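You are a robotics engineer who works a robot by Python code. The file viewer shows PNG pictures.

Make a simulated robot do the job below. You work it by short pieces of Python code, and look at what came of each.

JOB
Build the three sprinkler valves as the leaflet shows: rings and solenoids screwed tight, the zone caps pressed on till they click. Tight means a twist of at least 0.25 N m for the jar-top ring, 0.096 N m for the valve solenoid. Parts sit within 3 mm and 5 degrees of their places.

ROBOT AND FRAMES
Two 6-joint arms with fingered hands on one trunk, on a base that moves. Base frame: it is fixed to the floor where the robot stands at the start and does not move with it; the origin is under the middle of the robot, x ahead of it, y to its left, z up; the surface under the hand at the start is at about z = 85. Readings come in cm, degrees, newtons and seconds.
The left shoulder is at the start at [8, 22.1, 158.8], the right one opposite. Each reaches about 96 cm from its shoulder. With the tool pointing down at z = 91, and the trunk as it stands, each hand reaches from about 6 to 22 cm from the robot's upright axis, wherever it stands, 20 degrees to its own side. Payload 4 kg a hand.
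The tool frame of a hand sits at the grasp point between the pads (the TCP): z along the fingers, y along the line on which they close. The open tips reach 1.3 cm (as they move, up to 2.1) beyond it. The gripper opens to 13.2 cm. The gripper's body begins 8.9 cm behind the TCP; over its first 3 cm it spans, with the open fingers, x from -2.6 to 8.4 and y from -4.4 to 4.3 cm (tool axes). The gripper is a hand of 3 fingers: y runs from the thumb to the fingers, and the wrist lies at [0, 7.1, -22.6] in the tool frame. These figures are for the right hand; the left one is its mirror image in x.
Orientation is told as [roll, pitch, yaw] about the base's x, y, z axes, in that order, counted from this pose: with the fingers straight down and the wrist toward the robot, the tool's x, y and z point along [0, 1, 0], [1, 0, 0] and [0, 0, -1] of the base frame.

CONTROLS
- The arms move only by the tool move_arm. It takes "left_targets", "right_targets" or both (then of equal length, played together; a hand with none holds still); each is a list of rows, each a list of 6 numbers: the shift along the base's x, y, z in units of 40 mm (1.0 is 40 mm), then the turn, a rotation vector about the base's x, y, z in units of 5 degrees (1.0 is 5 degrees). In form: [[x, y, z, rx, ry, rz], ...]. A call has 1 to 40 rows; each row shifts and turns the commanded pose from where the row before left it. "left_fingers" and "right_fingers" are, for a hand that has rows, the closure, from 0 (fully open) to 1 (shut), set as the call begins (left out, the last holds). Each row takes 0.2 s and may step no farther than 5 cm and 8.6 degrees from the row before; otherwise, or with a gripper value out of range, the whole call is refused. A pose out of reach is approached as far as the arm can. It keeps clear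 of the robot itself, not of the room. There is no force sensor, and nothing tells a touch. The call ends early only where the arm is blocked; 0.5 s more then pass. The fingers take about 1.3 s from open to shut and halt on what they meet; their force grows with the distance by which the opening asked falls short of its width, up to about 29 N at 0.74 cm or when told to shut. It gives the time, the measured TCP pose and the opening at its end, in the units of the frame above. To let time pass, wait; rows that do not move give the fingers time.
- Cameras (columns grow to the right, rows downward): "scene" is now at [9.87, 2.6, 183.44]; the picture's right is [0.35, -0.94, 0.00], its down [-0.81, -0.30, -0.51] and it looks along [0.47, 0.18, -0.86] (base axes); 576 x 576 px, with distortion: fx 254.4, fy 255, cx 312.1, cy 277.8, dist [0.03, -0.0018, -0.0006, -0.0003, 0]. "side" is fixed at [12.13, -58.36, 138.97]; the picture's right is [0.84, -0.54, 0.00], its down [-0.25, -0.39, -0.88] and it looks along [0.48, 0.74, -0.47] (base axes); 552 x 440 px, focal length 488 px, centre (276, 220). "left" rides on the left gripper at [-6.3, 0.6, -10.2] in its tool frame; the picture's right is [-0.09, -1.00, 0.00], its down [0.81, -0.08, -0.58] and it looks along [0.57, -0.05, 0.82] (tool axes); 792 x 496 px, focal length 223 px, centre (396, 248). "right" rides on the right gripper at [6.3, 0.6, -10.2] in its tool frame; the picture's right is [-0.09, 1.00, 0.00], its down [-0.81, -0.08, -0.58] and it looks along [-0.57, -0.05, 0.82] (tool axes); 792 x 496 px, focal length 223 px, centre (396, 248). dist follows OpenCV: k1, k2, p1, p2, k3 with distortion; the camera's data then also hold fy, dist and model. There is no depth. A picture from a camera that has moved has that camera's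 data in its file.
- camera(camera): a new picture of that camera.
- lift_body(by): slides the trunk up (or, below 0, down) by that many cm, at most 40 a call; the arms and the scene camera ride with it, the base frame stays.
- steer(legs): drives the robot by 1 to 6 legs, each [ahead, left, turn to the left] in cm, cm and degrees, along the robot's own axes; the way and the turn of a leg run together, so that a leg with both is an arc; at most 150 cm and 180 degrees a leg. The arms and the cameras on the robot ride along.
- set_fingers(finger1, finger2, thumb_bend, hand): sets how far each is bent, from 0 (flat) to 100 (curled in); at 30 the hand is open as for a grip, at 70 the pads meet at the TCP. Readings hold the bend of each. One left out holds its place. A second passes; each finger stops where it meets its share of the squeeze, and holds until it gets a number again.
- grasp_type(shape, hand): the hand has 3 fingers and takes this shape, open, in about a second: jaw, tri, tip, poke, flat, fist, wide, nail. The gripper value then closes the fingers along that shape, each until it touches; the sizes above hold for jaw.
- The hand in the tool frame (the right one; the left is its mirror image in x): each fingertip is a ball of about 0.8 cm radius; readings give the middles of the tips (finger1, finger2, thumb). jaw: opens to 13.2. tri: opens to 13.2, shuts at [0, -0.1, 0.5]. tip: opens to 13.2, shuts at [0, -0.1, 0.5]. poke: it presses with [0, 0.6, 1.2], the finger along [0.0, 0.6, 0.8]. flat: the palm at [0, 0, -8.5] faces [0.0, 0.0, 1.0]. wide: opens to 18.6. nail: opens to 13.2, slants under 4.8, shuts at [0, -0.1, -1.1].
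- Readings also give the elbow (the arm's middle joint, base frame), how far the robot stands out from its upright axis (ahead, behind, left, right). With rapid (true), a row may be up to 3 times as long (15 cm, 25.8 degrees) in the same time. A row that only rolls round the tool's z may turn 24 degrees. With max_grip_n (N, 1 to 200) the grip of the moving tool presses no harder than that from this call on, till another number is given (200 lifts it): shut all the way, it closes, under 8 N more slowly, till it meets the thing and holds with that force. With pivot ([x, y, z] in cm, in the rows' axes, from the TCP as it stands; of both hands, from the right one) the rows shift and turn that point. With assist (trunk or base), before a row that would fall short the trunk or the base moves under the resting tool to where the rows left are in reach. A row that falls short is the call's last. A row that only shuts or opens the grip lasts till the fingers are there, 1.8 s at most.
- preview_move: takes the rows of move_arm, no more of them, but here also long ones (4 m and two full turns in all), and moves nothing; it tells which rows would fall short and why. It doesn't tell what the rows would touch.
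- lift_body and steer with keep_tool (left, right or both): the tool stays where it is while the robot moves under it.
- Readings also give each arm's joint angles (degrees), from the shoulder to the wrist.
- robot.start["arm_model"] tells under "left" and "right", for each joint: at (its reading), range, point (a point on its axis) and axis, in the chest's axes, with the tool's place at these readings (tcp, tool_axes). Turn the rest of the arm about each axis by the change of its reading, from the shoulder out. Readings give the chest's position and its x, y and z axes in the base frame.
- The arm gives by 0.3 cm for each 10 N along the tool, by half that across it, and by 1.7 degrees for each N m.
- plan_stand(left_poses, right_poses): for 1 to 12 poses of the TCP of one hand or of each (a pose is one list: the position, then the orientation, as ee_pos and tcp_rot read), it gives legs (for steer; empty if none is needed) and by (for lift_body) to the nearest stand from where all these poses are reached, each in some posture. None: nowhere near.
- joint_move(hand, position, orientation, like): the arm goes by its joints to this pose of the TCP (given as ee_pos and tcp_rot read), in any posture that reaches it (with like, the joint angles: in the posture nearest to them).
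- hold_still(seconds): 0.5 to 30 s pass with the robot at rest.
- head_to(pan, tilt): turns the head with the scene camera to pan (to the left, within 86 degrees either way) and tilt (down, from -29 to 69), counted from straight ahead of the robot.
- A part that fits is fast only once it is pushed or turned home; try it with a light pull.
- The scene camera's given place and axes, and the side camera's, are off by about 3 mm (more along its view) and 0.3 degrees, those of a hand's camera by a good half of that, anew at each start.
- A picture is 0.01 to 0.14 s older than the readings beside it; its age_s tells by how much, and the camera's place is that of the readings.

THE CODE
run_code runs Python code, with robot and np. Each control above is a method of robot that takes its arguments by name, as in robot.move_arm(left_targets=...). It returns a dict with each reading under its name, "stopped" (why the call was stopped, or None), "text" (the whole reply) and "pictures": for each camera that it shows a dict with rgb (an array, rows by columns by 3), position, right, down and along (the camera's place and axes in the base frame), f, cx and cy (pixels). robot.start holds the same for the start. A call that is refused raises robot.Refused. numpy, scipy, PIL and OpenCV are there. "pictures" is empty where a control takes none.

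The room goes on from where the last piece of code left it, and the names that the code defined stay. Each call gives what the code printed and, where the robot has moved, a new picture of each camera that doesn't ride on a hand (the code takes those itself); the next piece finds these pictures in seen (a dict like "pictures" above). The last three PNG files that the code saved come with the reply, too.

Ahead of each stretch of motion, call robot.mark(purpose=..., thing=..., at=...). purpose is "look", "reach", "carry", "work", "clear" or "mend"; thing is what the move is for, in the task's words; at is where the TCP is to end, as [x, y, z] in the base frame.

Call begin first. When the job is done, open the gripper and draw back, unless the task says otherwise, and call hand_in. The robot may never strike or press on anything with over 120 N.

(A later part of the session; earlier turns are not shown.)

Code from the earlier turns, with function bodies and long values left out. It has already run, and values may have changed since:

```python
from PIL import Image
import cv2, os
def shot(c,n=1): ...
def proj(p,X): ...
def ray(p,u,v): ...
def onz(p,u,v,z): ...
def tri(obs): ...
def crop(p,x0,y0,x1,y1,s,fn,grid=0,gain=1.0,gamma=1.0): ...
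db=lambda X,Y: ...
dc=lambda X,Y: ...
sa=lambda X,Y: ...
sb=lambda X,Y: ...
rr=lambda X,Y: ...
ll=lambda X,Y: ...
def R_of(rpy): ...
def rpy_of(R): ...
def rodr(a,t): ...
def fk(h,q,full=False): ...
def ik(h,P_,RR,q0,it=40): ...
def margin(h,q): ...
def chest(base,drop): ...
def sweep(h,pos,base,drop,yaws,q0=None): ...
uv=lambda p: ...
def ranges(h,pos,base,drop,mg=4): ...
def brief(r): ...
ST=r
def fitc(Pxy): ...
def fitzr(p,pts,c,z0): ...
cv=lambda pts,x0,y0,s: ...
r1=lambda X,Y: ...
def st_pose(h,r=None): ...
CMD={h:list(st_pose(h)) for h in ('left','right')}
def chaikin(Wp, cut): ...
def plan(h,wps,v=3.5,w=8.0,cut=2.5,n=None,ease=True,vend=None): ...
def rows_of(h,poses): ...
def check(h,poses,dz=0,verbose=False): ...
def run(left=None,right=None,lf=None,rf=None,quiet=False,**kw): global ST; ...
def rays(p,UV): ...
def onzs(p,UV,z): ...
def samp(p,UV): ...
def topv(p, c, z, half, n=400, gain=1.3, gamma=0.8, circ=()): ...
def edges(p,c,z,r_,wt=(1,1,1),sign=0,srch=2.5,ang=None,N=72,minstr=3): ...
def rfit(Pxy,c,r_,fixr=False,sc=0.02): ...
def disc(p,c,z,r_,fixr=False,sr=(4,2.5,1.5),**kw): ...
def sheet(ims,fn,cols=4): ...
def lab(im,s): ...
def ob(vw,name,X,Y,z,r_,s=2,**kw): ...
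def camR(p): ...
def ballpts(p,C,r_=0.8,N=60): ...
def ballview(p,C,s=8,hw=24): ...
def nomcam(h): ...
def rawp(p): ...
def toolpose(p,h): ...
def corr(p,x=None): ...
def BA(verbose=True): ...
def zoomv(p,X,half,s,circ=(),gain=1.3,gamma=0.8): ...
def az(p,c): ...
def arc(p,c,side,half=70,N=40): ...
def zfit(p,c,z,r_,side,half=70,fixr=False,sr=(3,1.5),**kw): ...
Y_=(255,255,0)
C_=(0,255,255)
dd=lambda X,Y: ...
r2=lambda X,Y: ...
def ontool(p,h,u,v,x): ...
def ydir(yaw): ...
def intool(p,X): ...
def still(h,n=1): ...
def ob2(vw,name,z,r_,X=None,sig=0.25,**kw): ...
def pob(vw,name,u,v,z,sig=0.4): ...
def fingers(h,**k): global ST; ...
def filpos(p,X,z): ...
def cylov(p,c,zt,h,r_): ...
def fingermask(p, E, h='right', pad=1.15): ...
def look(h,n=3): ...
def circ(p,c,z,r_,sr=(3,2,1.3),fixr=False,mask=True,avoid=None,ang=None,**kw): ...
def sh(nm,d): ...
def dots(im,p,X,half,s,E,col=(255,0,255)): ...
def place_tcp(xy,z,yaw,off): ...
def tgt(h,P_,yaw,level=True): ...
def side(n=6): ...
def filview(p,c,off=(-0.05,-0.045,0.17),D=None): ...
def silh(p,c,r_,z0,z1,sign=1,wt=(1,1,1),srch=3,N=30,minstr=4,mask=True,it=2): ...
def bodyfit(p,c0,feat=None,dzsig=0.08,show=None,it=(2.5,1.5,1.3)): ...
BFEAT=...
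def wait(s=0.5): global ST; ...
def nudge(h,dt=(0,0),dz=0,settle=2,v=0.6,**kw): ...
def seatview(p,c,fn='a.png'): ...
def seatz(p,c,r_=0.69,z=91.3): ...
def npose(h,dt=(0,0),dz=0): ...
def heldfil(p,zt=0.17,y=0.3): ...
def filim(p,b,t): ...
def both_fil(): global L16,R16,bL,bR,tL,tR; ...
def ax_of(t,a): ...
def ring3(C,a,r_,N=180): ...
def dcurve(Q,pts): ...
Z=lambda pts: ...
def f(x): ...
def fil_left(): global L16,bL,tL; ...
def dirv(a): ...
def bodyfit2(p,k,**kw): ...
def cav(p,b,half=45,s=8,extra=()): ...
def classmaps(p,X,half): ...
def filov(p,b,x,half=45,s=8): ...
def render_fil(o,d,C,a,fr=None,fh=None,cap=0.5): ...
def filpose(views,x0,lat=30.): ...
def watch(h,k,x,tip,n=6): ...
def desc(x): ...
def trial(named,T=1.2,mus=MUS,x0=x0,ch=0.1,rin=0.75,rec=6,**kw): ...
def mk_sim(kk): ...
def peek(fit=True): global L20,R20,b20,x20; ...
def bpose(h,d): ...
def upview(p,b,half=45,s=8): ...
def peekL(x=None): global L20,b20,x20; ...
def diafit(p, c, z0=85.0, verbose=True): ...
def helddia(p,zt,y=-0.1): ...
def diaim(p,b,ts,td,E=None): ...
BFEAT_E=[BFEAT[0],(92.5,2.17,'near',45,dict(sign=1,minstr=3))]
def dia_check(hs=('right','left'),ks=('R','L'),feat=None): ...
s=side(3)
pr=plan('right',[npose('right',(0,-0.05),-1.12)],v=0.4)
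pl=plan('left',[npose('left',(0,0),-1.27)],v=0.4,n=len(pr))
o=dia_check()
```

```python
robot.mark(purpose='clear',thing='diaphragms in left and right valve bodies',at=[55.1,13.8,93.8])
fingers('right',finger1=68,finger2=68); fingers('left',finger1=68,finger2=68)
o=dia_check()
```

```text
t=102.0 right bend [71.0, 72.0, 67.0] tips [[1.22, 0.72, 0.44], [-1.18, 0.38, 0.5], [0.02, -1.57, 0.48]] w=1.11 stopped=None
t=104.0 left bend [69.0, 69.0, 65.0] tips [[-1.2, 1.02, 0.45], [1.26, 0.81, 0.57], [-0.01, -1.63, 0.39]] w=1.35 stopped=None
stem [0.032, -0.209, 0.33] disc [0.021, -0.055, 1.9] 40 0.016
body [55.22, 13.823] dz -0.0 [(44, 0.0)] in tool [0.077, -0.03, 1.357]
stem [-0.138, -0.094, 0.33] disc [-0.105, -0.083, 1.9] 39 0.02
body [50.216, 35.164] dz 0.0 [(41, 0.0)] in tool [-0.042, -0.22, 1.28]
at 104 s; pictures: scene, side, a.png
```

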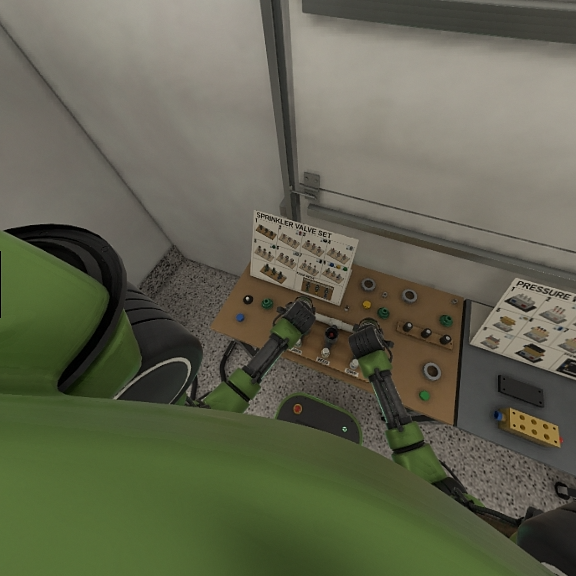

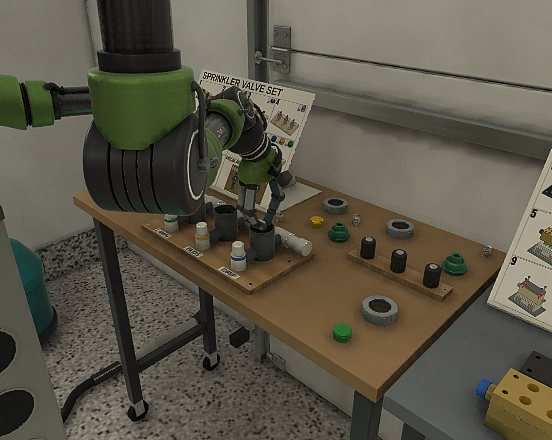

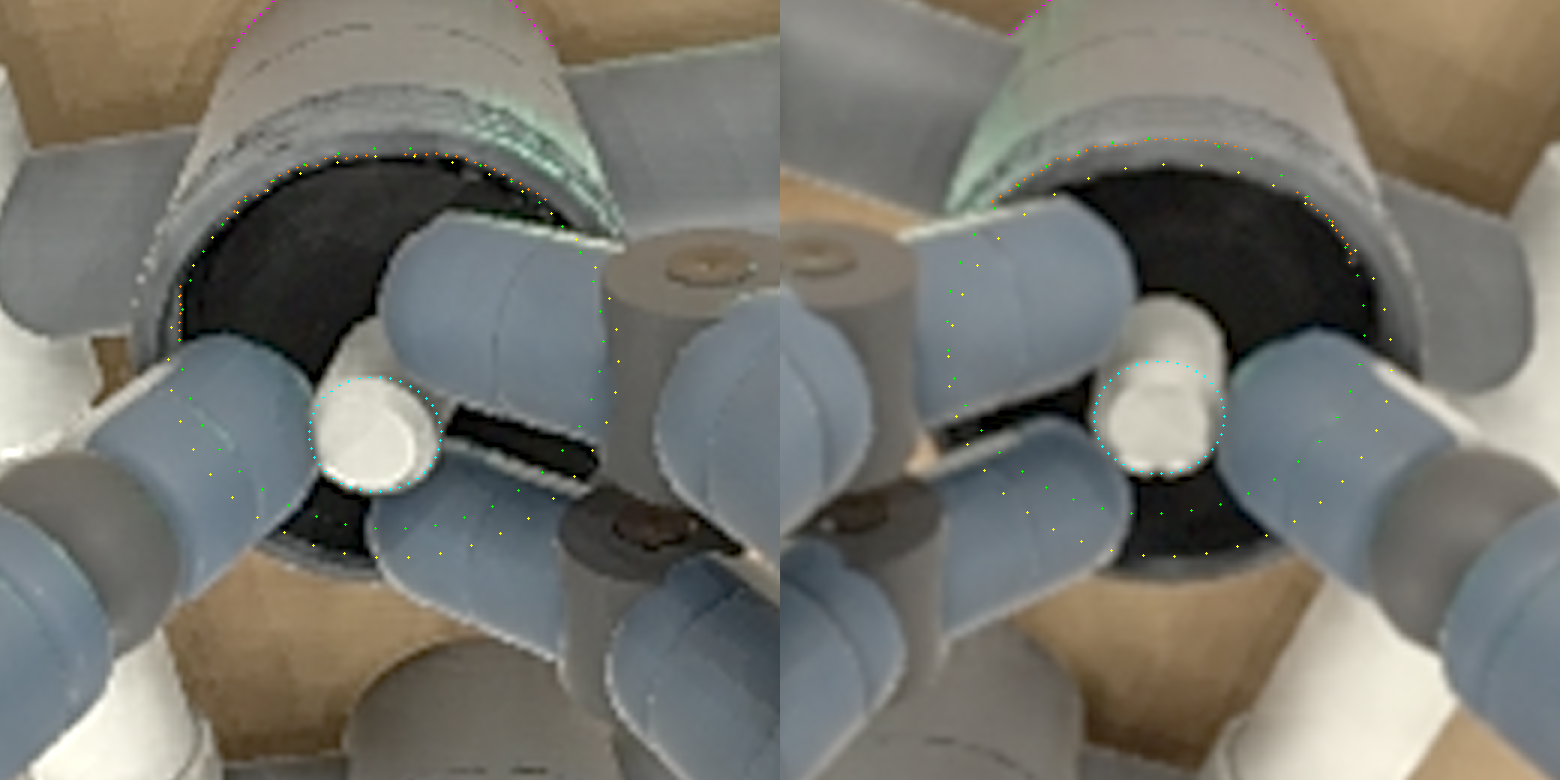

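```python
fingers('right',finger1=67,finger2=67)
o=dia_check()
def stemtop(p,c,z0=93.2):
    best=[]
    for z in np.arange(92.8,93.9,0.1):
        pass
for (p,b,s_,d_) in o:
    # stem top ray against the body axis
    X=p['tcp']+p['Rt']@s_; cam=np.array(p['position']); d=X-cam
    t=np.dot(b['c']-cam[:2],d[:2])/np.dot(d[:2],d[:2]); Y=cam+t*d
    print('stem top if on axis',Y.round(2),'off',(Y[:2]-b['c']).round(2))
```

```text
t=105.4 right bend [70.0, 71.0, 67.0] tips [[1.15, 0.92, 0.41], [-1.21, 0.64, 0.44], [0.03, -1.73, 0.46]] w=1.33 stopped=None
stem [0.031, -0.189, 0.33] disc [0.008, -0.049, 1.9] 41 0.03
body [55.226, 13.818] dz 0.0 [(44, -0.001)] in tool [0.069, -0.026, 1.366]
stem [-0.139, -0.105, 0.33] disc [0.083, -0.364, 1.9] 44 0.013
body [50.232, 35.17] dz 0.0 [(40, -0.001)] in tool [-0.045, -0.255, 1.301]
stem top if on axis [55.38 13.83 93.63] off [0.15 0.01]
stem top if on axis [50.12 35.09 93.28] off [-0.11 -0.08]
at 105 s; pictures: scene, side, a.png
```

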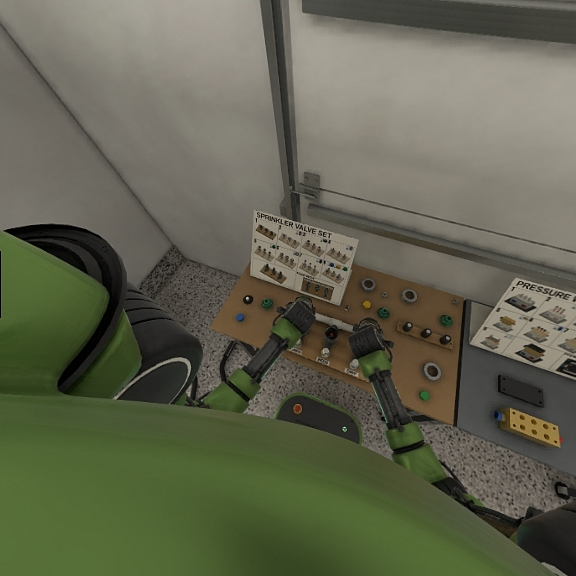

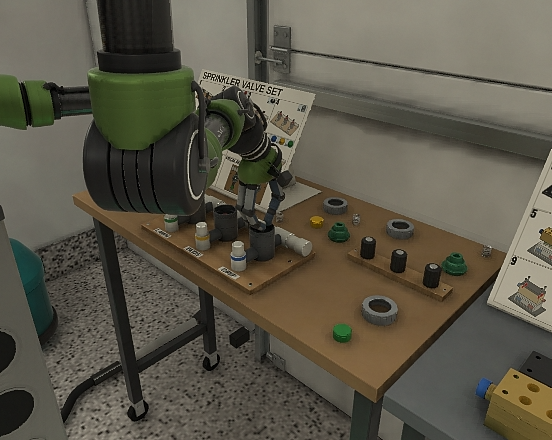

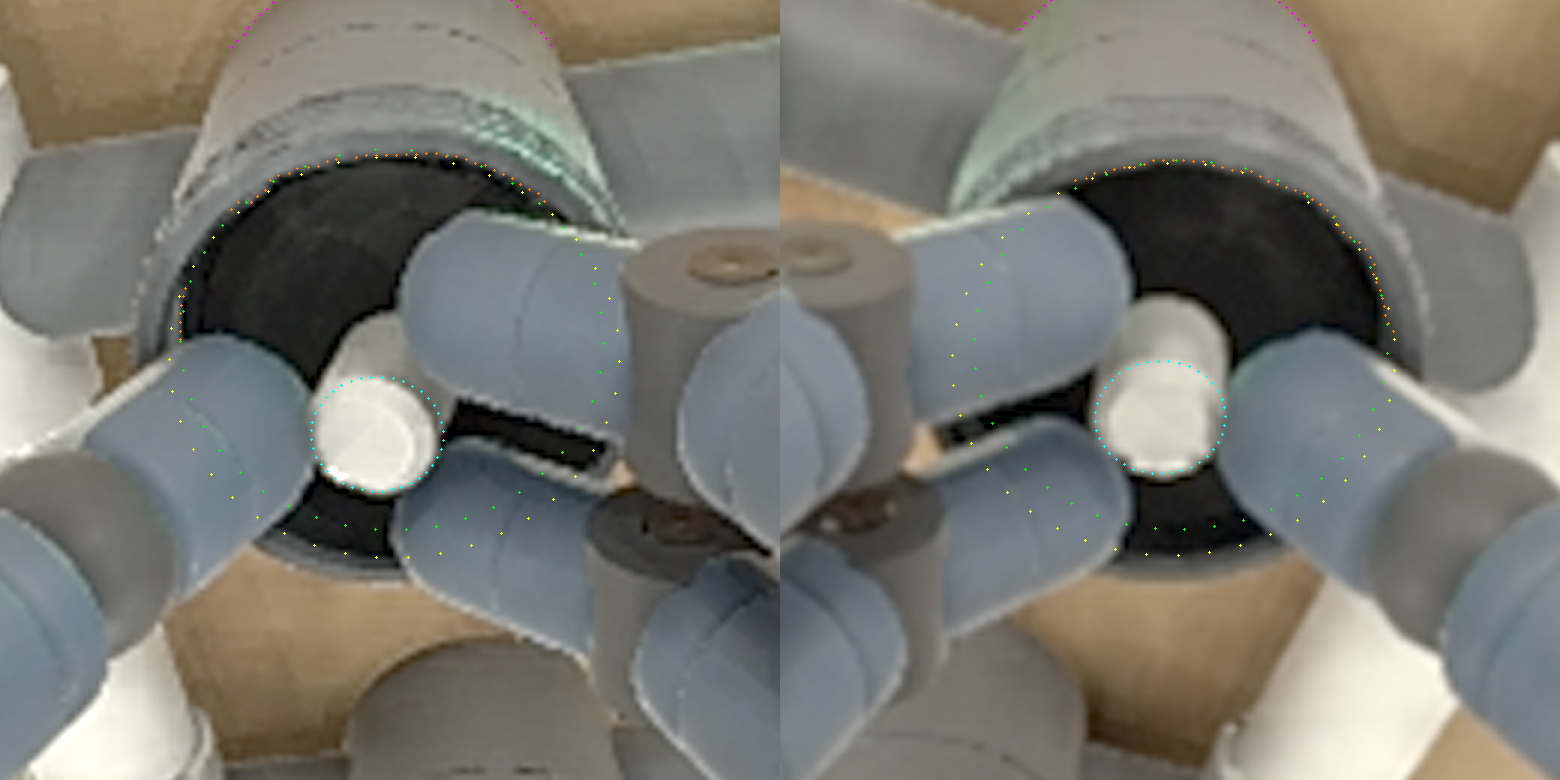

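```python
robot.mark(purpose='clear',thing='diaphragms in left and right valve bodies',at=[55.1,13.8,96.8])
pr=plan('right',[npose('right',(0,-0.05),0.8),npose('right',(0,-0.05),3.0)],v=1.0); pl=plan('left',[npose('left',(0,-0.05),0.8),npose('left',(0,-0.05),3.0)],v=1.0,n=len(pr))
run(left=pl,right=pr)
pR=look('right',6); pL=look('left',6); ims=[]
for p,k in ((pR,'R'),(pL,'L')):
    b=bodyfit2(p,k,feat=[BFEAT[0]],dzsig=0.01); c=b['c']
    ims.append(zoomv(p,[*c,92.5],52,8,[(c,93.2,0.6,C_),(c,91.85,0.6,C_),(c,91.85,2.11,Y_),(c,92.5,2.17,(255,0,0))],gain=1.8,gamma=0.65))
sheet(ims,'a.png',2)
```

```text
t=107.0 left at [50.08 35.06 96.77] rot [-0.3, 0.1, -151.8] err [0.22 0.06 0.24] [ 0.3  0.1 -0.3] w=1.42 q=[-15.6, -19.5, 0.0, 111.1, -22.7, -57.9, -143.4] chest z 158.68
t=107.0 right at [55.15 13.91 96.78] rot [0.1, 0.2, -170.1] err [-0.26  0.01  0.12] [ 0.03  0.15 -0.1 ] w=1.62 q=[-36.5, -12.3, 0.0, 105.3, -27.9, -63.1, -133.8] chest z 158.68
body [55.337, 13.82] dz 0.0 [(43, 0.001)] in tool [0.093, -0.114, 4.245]
body [50.04, 35.144] dz 0.0 [(40, -0.0)] in tool [-0.091, -0.301, 4.177]
at 107 s; pictures: scene, side, a.png
```

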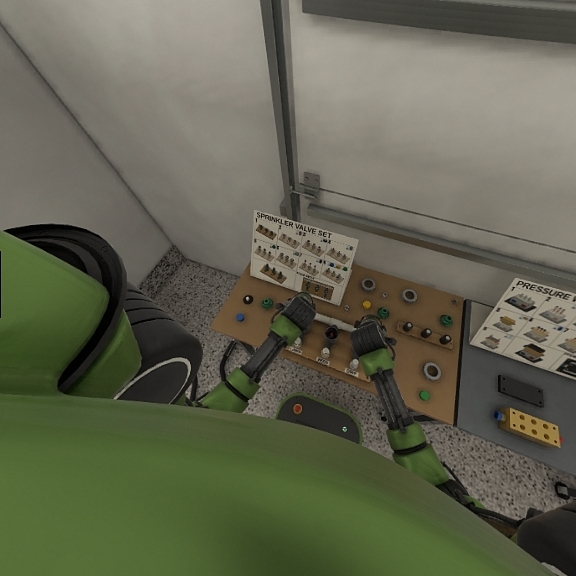

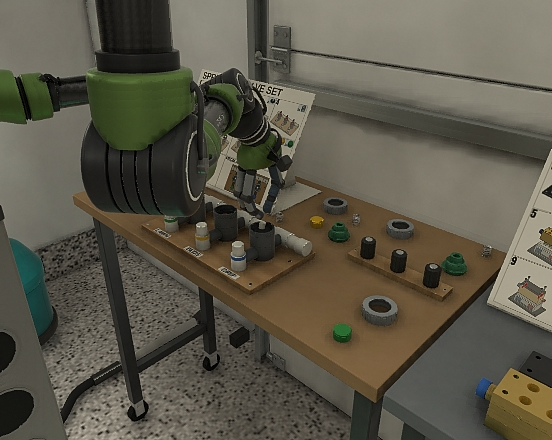

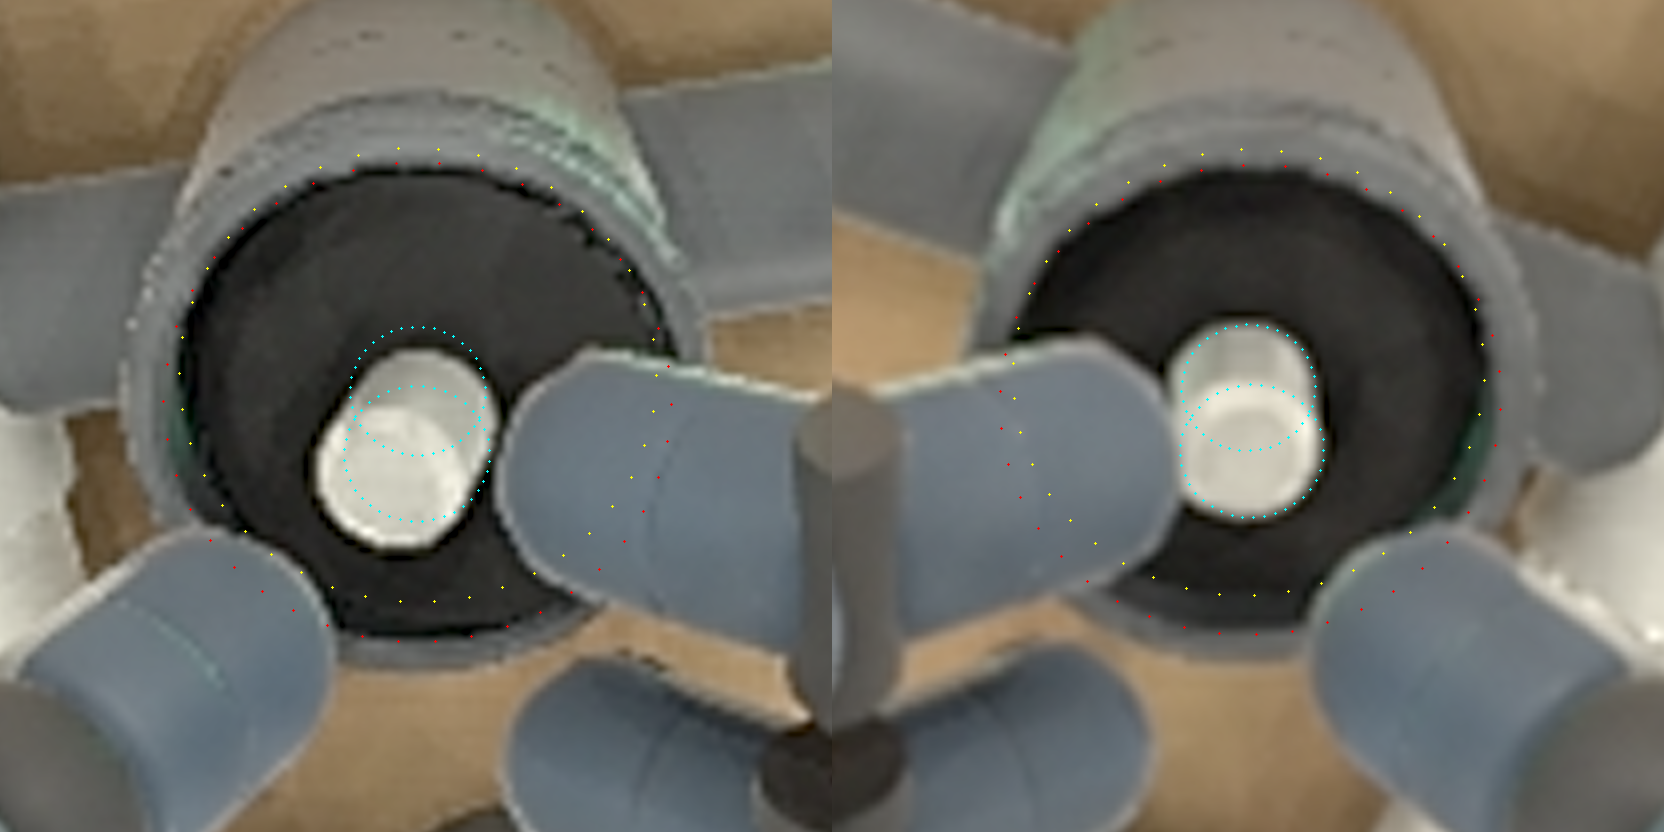

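```python
print(ST['right_fingertips'],ST['right_bend'])
robot.mark(purpose='mend',thing='right diaphragm (left hand reaches for third diaphragm)',at=[55.9,13.95,94.05])
pr=plan('right',[npose('right',(0.05,-0.2),-2.72)],v=0.6)
pl=plan('left',[bpose('left',(-0.5,4,1.0)),tgt('left',(47.7,58,95.5),-125),tgt('left',(47.63,62.5,89.6),-120)],v=3.5)
print(len(pr),len(pl),check('left',pl))
e=pr[-1].copy(); d=CMD['right'][1]@np.array([0,-0.55,0]); d[2]=0
pr=pr+[e]+[e+np.r_[d*k/4,0,0,0] for k in (1,2,3,4)]
n=max(len(pr),len(pl))+1
run(left=pl+[pl[-1]]*(n-len(pl)),right=pr+[pr[-1]]*(n-len(pr)),lf=0.74)
def seatim(h,k,n=6):
    p=look(h,n); b=bodyfit2(p,k,feat=[BFEAT[0]],dzsig=0.01); c=b['c']
    return p,b,zoomv(p,[*c,92.5],52,8,[(c,93.2,0.6,C_),(c,91.85,0.6,C_),(c,91.85,2.11,Y_),(c,92.5,2.17,(255,0,0))],gain=1.8,gamma=0.65)
pR,b,im=seatim('right','R'); pL=look('left',6)
sheet([im,zoomv(pL,[47.63,62.5,86],52,8,[((47.63,62.5),86.6,0.6,C_),((47.63,62.5),85.25,2.11,Y_)])],'a.png',2)
print(ST['right_fingertips'],ST['left_fingertips'])
```

```text
[[1.25, 1.28, 0.52], [-1.17, 1.16, 0.57], [0.08, -1.59, 0.49]] [67.0, 68.0, 67.0]
6 10 ((np.float64(12.4), 5, array([  20.,  -12.,  103.,  -13.,  -53., -160.])), array([  30.,   -2.,   83.,  -16.,  -43., -155.]))
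t=109.6 left at [47.6  62.56 89.72] rot [0.3, -0.4, -120.0] err [-0.06 -0.03  0.27] [-0.3   0.07  0.  ] w=3.56 q=[29.7, -3.0, 0.0, 84.6, -15.0, -44.0, -155.9] chest z 158.8
t=109.6 right at [55.69 13.9  94.13] rot [0.0, 0.2, -170.1] err [-0.46 -0.08  0.19] [ 0.13  0.17 -0.1 ] w=1.51 q=[-35.6, -11.3, 0.0, 100.1, -28.5, -58.9, -132.4] chest z 158.8
body [55.322, 13.894] dz 0.0 [(44, -0.001)] in tool [0.04, 0.565, 1.605]
[[1.25, 1.28, 0.52], [-1.22, 1.35, 0.61], [0.07, -1.47, 0.49]] [[-1.13, 2.47, 0.51], [1.21, 2.51, 0.54], [-0.02, -2.68, 0.47]]
at 110 s; pictures: scene, side, a.png
```

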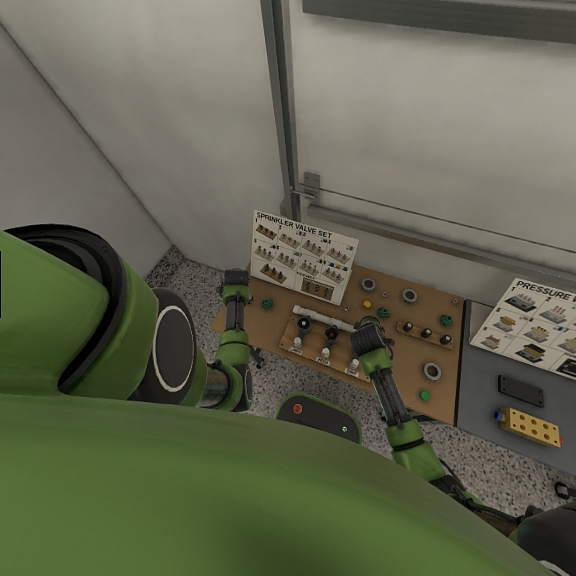

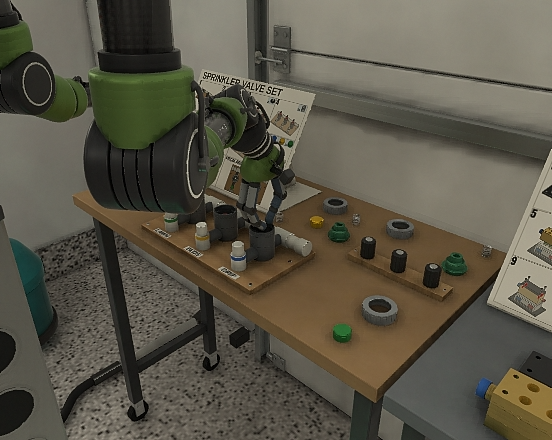

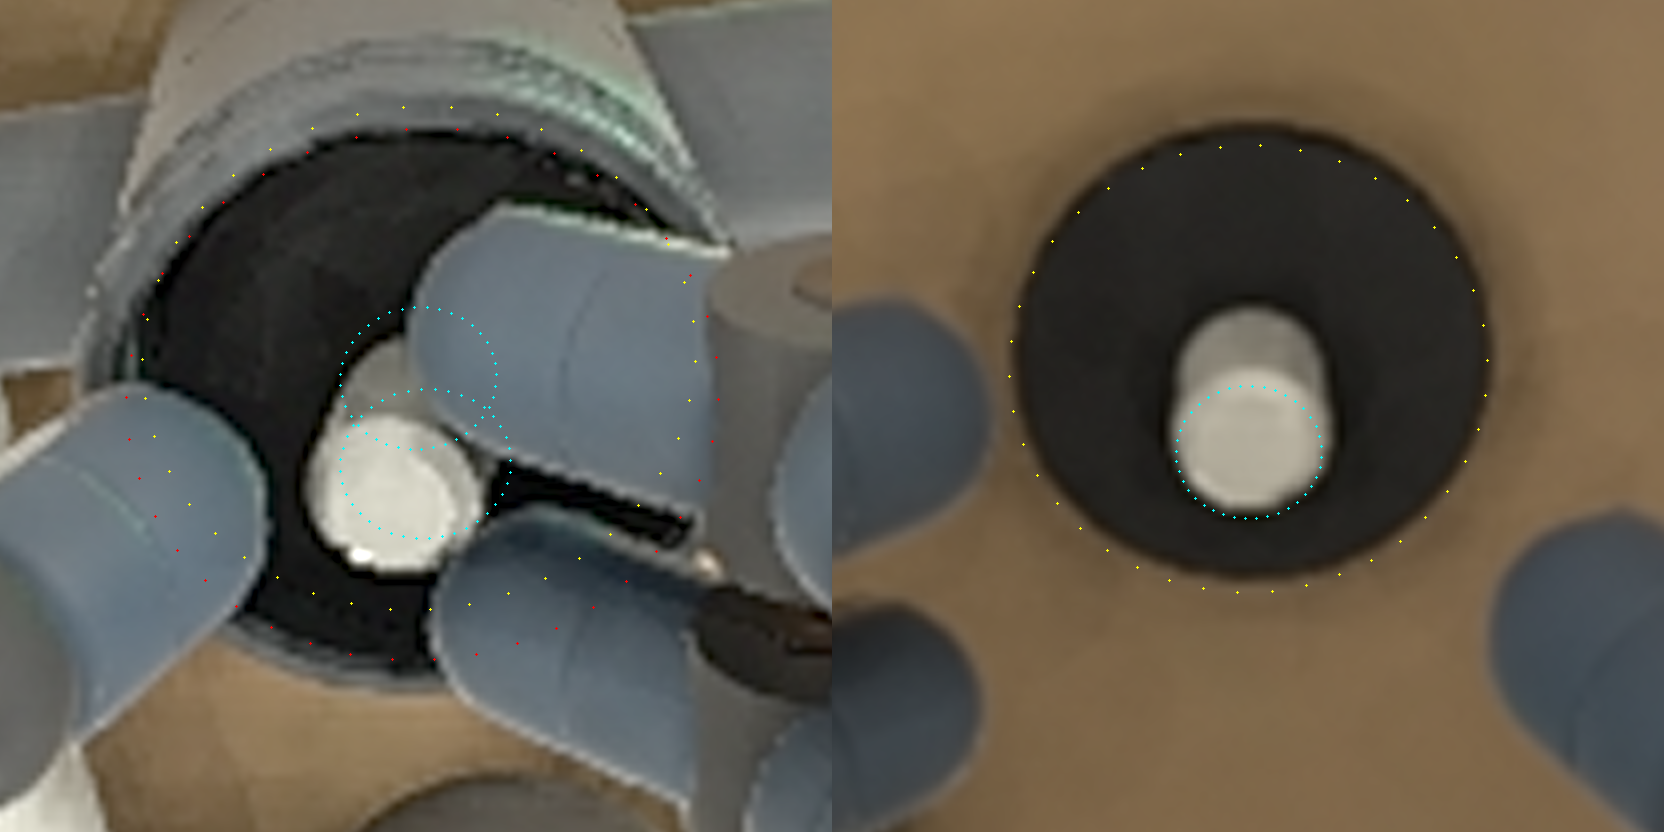

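```python
fingers('right',finger1=70.5,finger2=70.5)
pR,b,im=seatim('right','R'); sheet([im],'a.png',1)
d=diafit(pL,(47.63,62.5),85.0); print(d if not isinstance(d,dict) else {k:v for k,v in d.items() if k!='E'})
```

```text
t=111.0 right bend [69.0, 69.0, 67.0] tips [[1.19, 0.98, 0.53], [-1.16, 1.0, 0.65], [0.07, -1.47, 0.49]] w=1.29 stopped=None
body [55.313, 13.899] dz 0.0 [(44, 0.001)] in tool [0.029, 0.574, 1.622]
dia [47.534, 62.58] r 2.115 [45, 50] 0.005 in tool [-0.072, -0.104, 3.101]
(array([47.53, 62.58]), np.float64(2.1150814893242678))
at 111 s; pictures: scene, side, a.png
```

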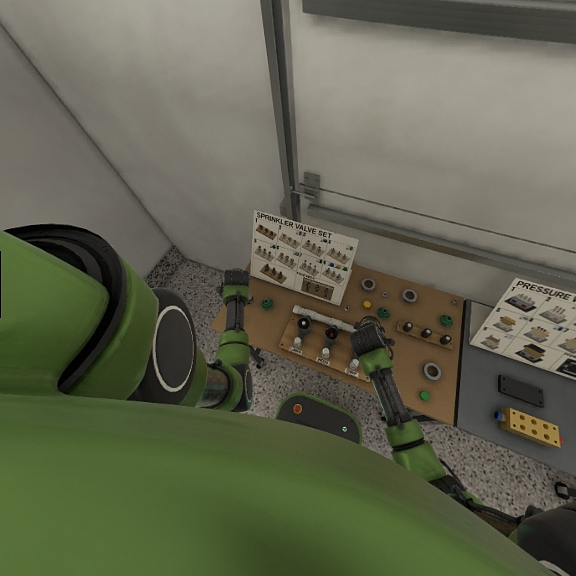

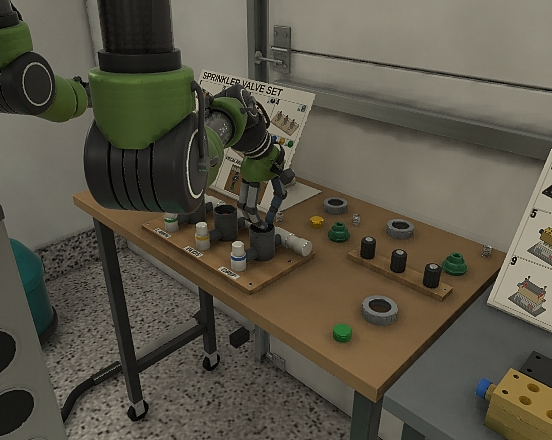

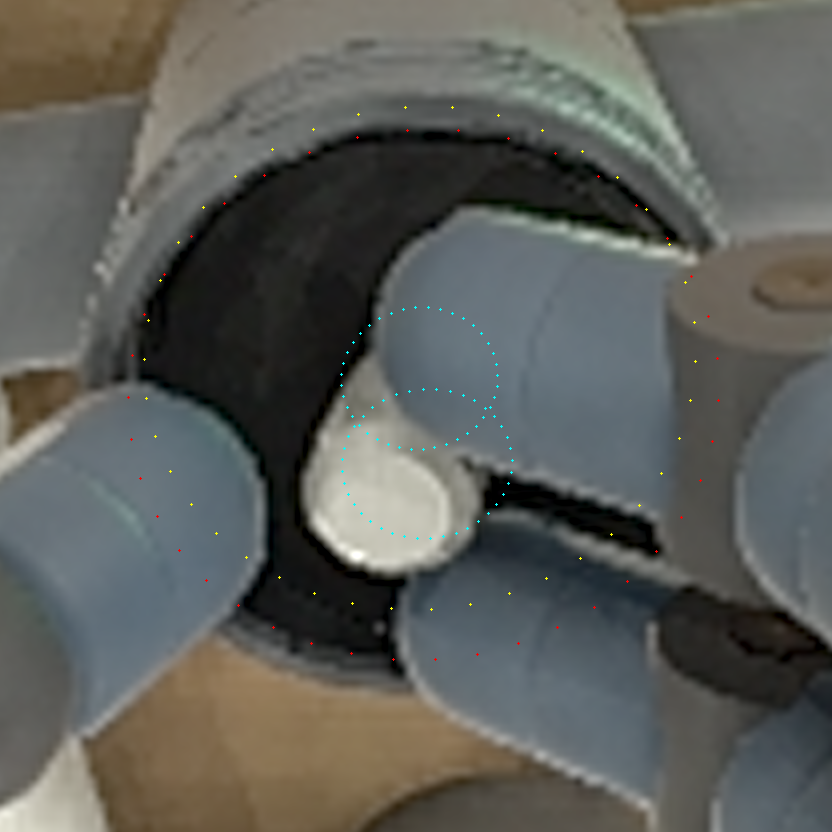

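```python
pr=plan('right',[npose('right',(0,-0.27),0)],v=0.08); pl=plan('left',[npose('left',(-0.03,0),-2.75)],v=0.8)
n=max(len(pr),len(pl))+2
run(left=pl+[pl[-1]]*(n-len(pl)),right=pr+[pr[-1]]*(n-len(pr)),lf=0.8)
pR,b,im=seatim('right','R'); pL=look('left',6); d=diafit(pL,(47.53,62.58))
sheet([im,zoomv(pL,[*d[0],86],52,8,[(d[0],86.6,0.6,C_),(d[0],85.25,2.11,Y_)])],'a.png',2)
print(ST['right_fingertips'],ST['left_fingertips'])
```

```text
t=113.0 left at [47.52 62.49 86.86] rot [0.3, -0.4, -120.1] err [-0.11 -0.11  0.16] [-0.3   0.07 -0.1 ] w=2.45 q=[29.5, -1.7, 0.0, 78.3, -16.7, -39.2, -153.7] chest z 158.8
t=113.0 right at [56.07 13.95 94.14] rot [0.1, 0.1, -170.1] err [-0.35 -0.08  0.2 ] [ 0.01  0.25 -0.1 ] w=1.26 q=[-35.2, -10.8, 0.0, 99.7, -28.3, -58.8, -132.9] chest z 158.8
body [55.175, 13.839] dz -0.0 [(42, -0.0)] in tool [0.075, 0.872, 1.513]
dia [47.544, 62.584] r 2.124 [26, 38] 0.008 in tool [-0.056, -0.175, 0.31]
[[1.13, 0.87, 0.53], [-1.22, 0.77, 0.43], [-0.01, -1.57, 0.52]] [[-1.24, 2.11, 0.5], [1.17, 2.06, 0.56], [-0.03, -2.24, 0.52]]
at 113 s; pictures: scene, side, a.png
```

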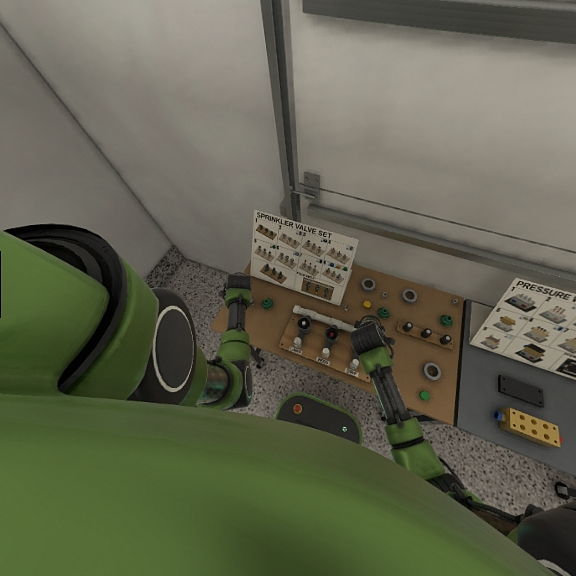

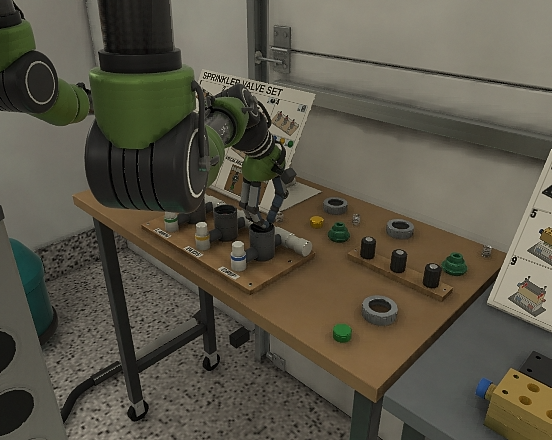

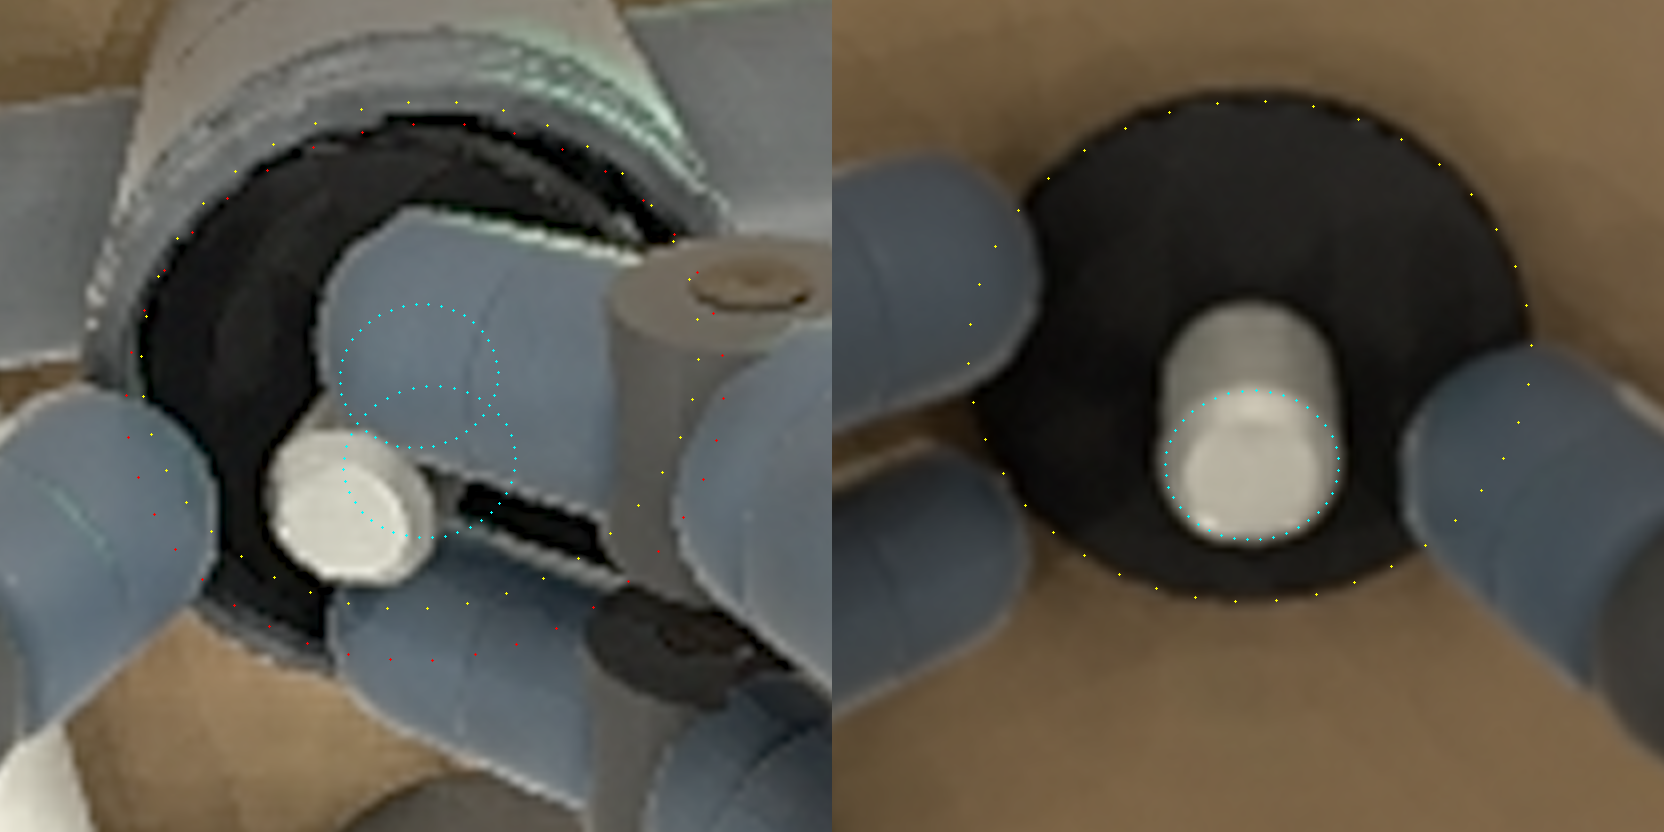

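```python
pr=plan('right',[npose('right',(0,0.75),0.1),npose('right',(0,0.9),2.5)],v=0.35,cut=0.3)
n=max(len(pr),10)
run(left=still('left',n),right=pr+[pr[-1]]*(n-len(pr)),lf=1.0,max_grip_n=2)
pR,b,im=seatim('right','R'); pL=look('left',6); d=diafit(pL,(47.53,62.58))
sheet([im,zoomv(pL,[*d[0],86],52,8,[(d[0],86.6,0.6,C_),(d[0],85.25,2.11,Y_)])],'a.png',2)
print(ST['right_fingertips'],ST['left_fingertips'],ST['left_bend'])
```

```text
t=115.6 left at [47.53 62.51 86.87] rot [0.3, -0.4, -120.1] err [-0.1  -0.09  0.17] [-0.3   0.07 -0.1 ] w=0.19 q=[29.6, -1.7, 0.0, 78.4, -16.6, -39.2, -153.7] chest z 158.8
t=115.6 right at [55.23 13.87 96.6 ] rot [0.1, 0.2, -170.1] err [-0.3  -0.    0.16] [ 0.03  0.15 -0.1 ] w=1.22 q=[-36.4, -12.2, 0.0, 105.0, -27.9, -62.8, -133.8] chest z 158.8
body [55.23, 13.713] dz -0.0 [(44, -0.001)] in tool [0.139, 0.022, 3.98]
dia [47.526, 62.612] r 2.12 [2, 39] 0.005 in tool [-0.09, -0.162, 0.319]
[[1.13, 0.87, 0.53], [-1.18, 0.77, 0.54], [-0.01, -1.57, 0.52]] [[-1.17, 0.45, 0.44], [1.21, 0.22, 0.56], [0.0, -1.47, 0.4]] [71.0, 72.0, 66.0]
at 116 s; pictures: scene, side, a.png
```

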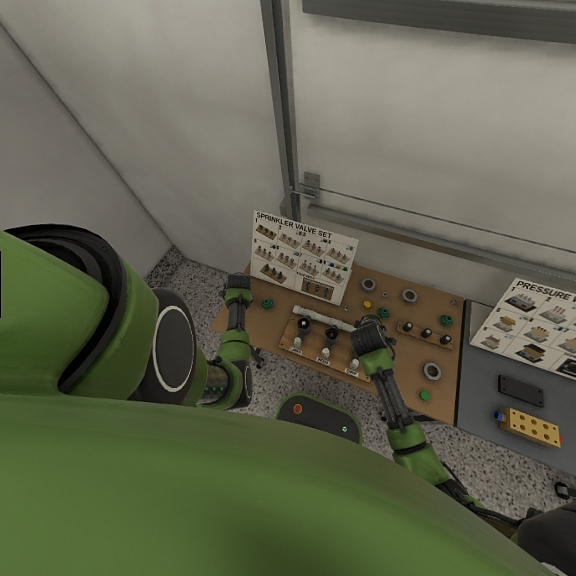

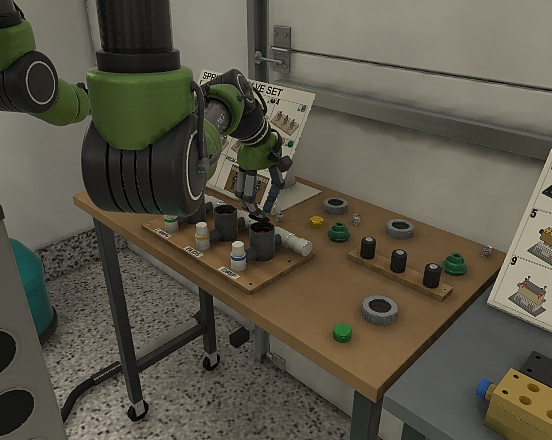

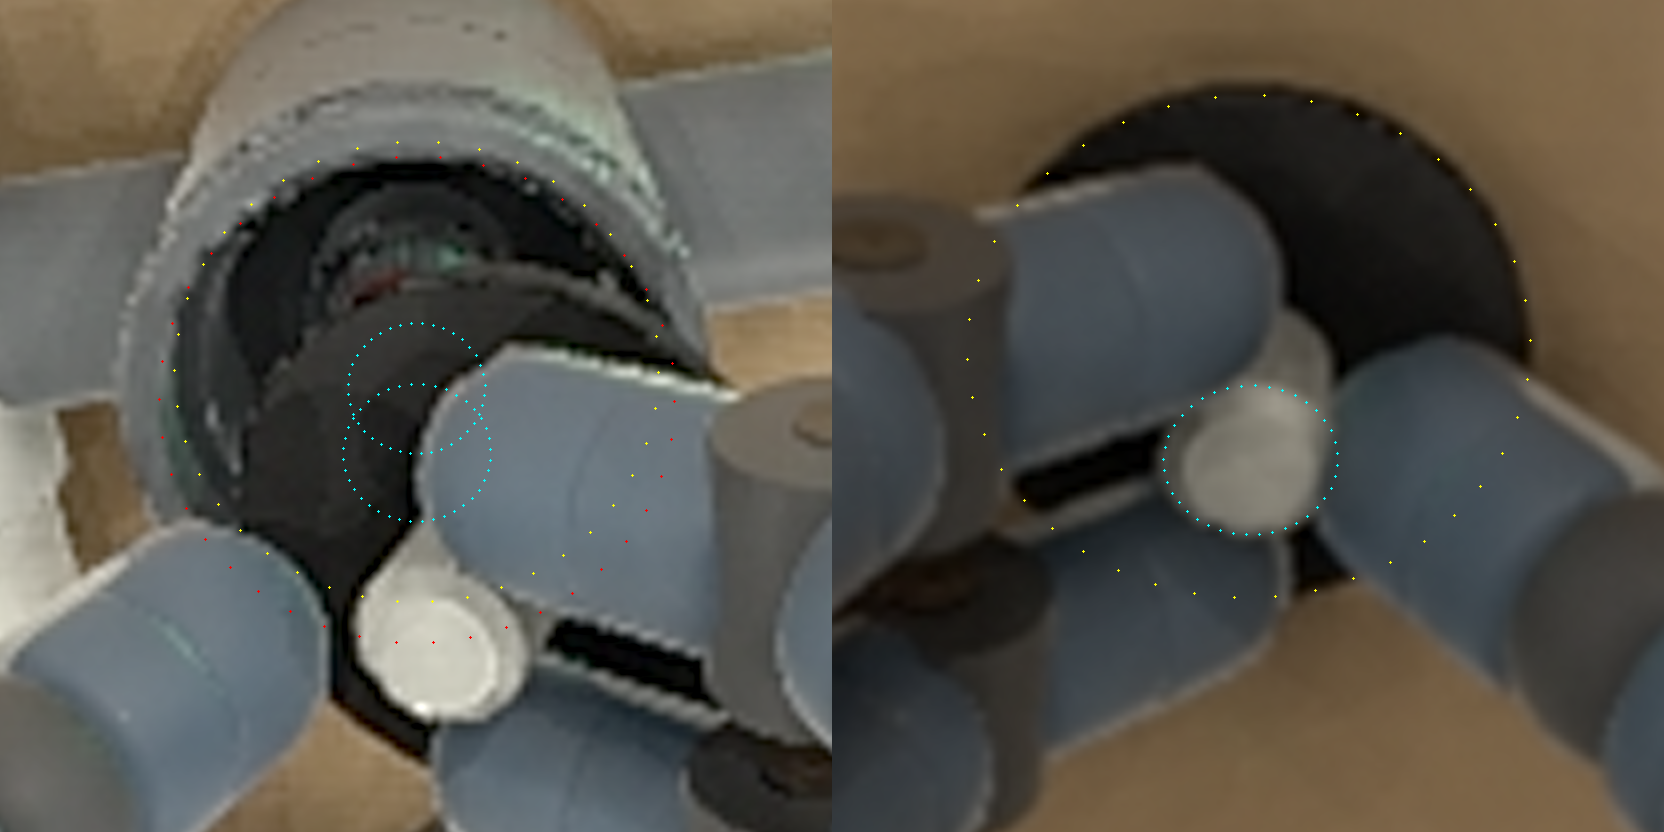

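```python
pH=look('right',8); sS=side(8)
b=bodyfit2(pH,'R',feat=[BFEAT[0]],dzsig=0.01)
X=pH['tcp']+pH['Rt']@[0,0.4,1.4]; print(proj(pH,X))
def gridv(p,u0,v0,w,hh,s,gain=1.8,gamma=0.6,step=10):
    M=np.array([[s,0,-u0*s+(s-1)/2],[0,s,-v0*s+(s-1)/2]],float)
    im=cv2.warpAffine(p['fl'],M,(w*s,hh*s),flags=cv2.INTER_CUBIC); im=np.clip(255*(np.clip(im,0,999)*gain/255)**gamma,0,255).astype(np.uint8)
    if step:
      for u in range((u0//step+1)*step,u0+w,step):
        x=int((u-u0)*s+(s-1)/2); cv2.line(im,(x,0),(x,12),(255,255,0),1); cv2.putText(im,str(u),(x-12,26),0,0.4,(255,255,0),1)
      for v in range((v0//step+1)*step,v0+hh,step):
        y=int((v-v0)*s+(s-1)/2); cv2.line(im,(0,y),(12,y),(255,255,0),1); cv2.putText(im,str(v),(14,y+4),0,0.4,(255,255,0),1)
    return im
u,v=proj(pH,X).astype(int); G0=(u-50,v-50); print(G0)
us,vs=proj(sS,X).astype(int); print(us,vs)
sheet([gridv(pH,*G0,100,100,10,gain=2.2),gridv(sS,us-25,vs-25,50,50,20)],'a.png',2)
```

```text
body [55.232, 13.715] dz 0.0 [(44, -0.0)] in tool [0.137, 0.019, 3.98]
[404.07 220.94]
(np.int64(354), np.int64(170))
260 216
at 116 s; pictures: a.png
```

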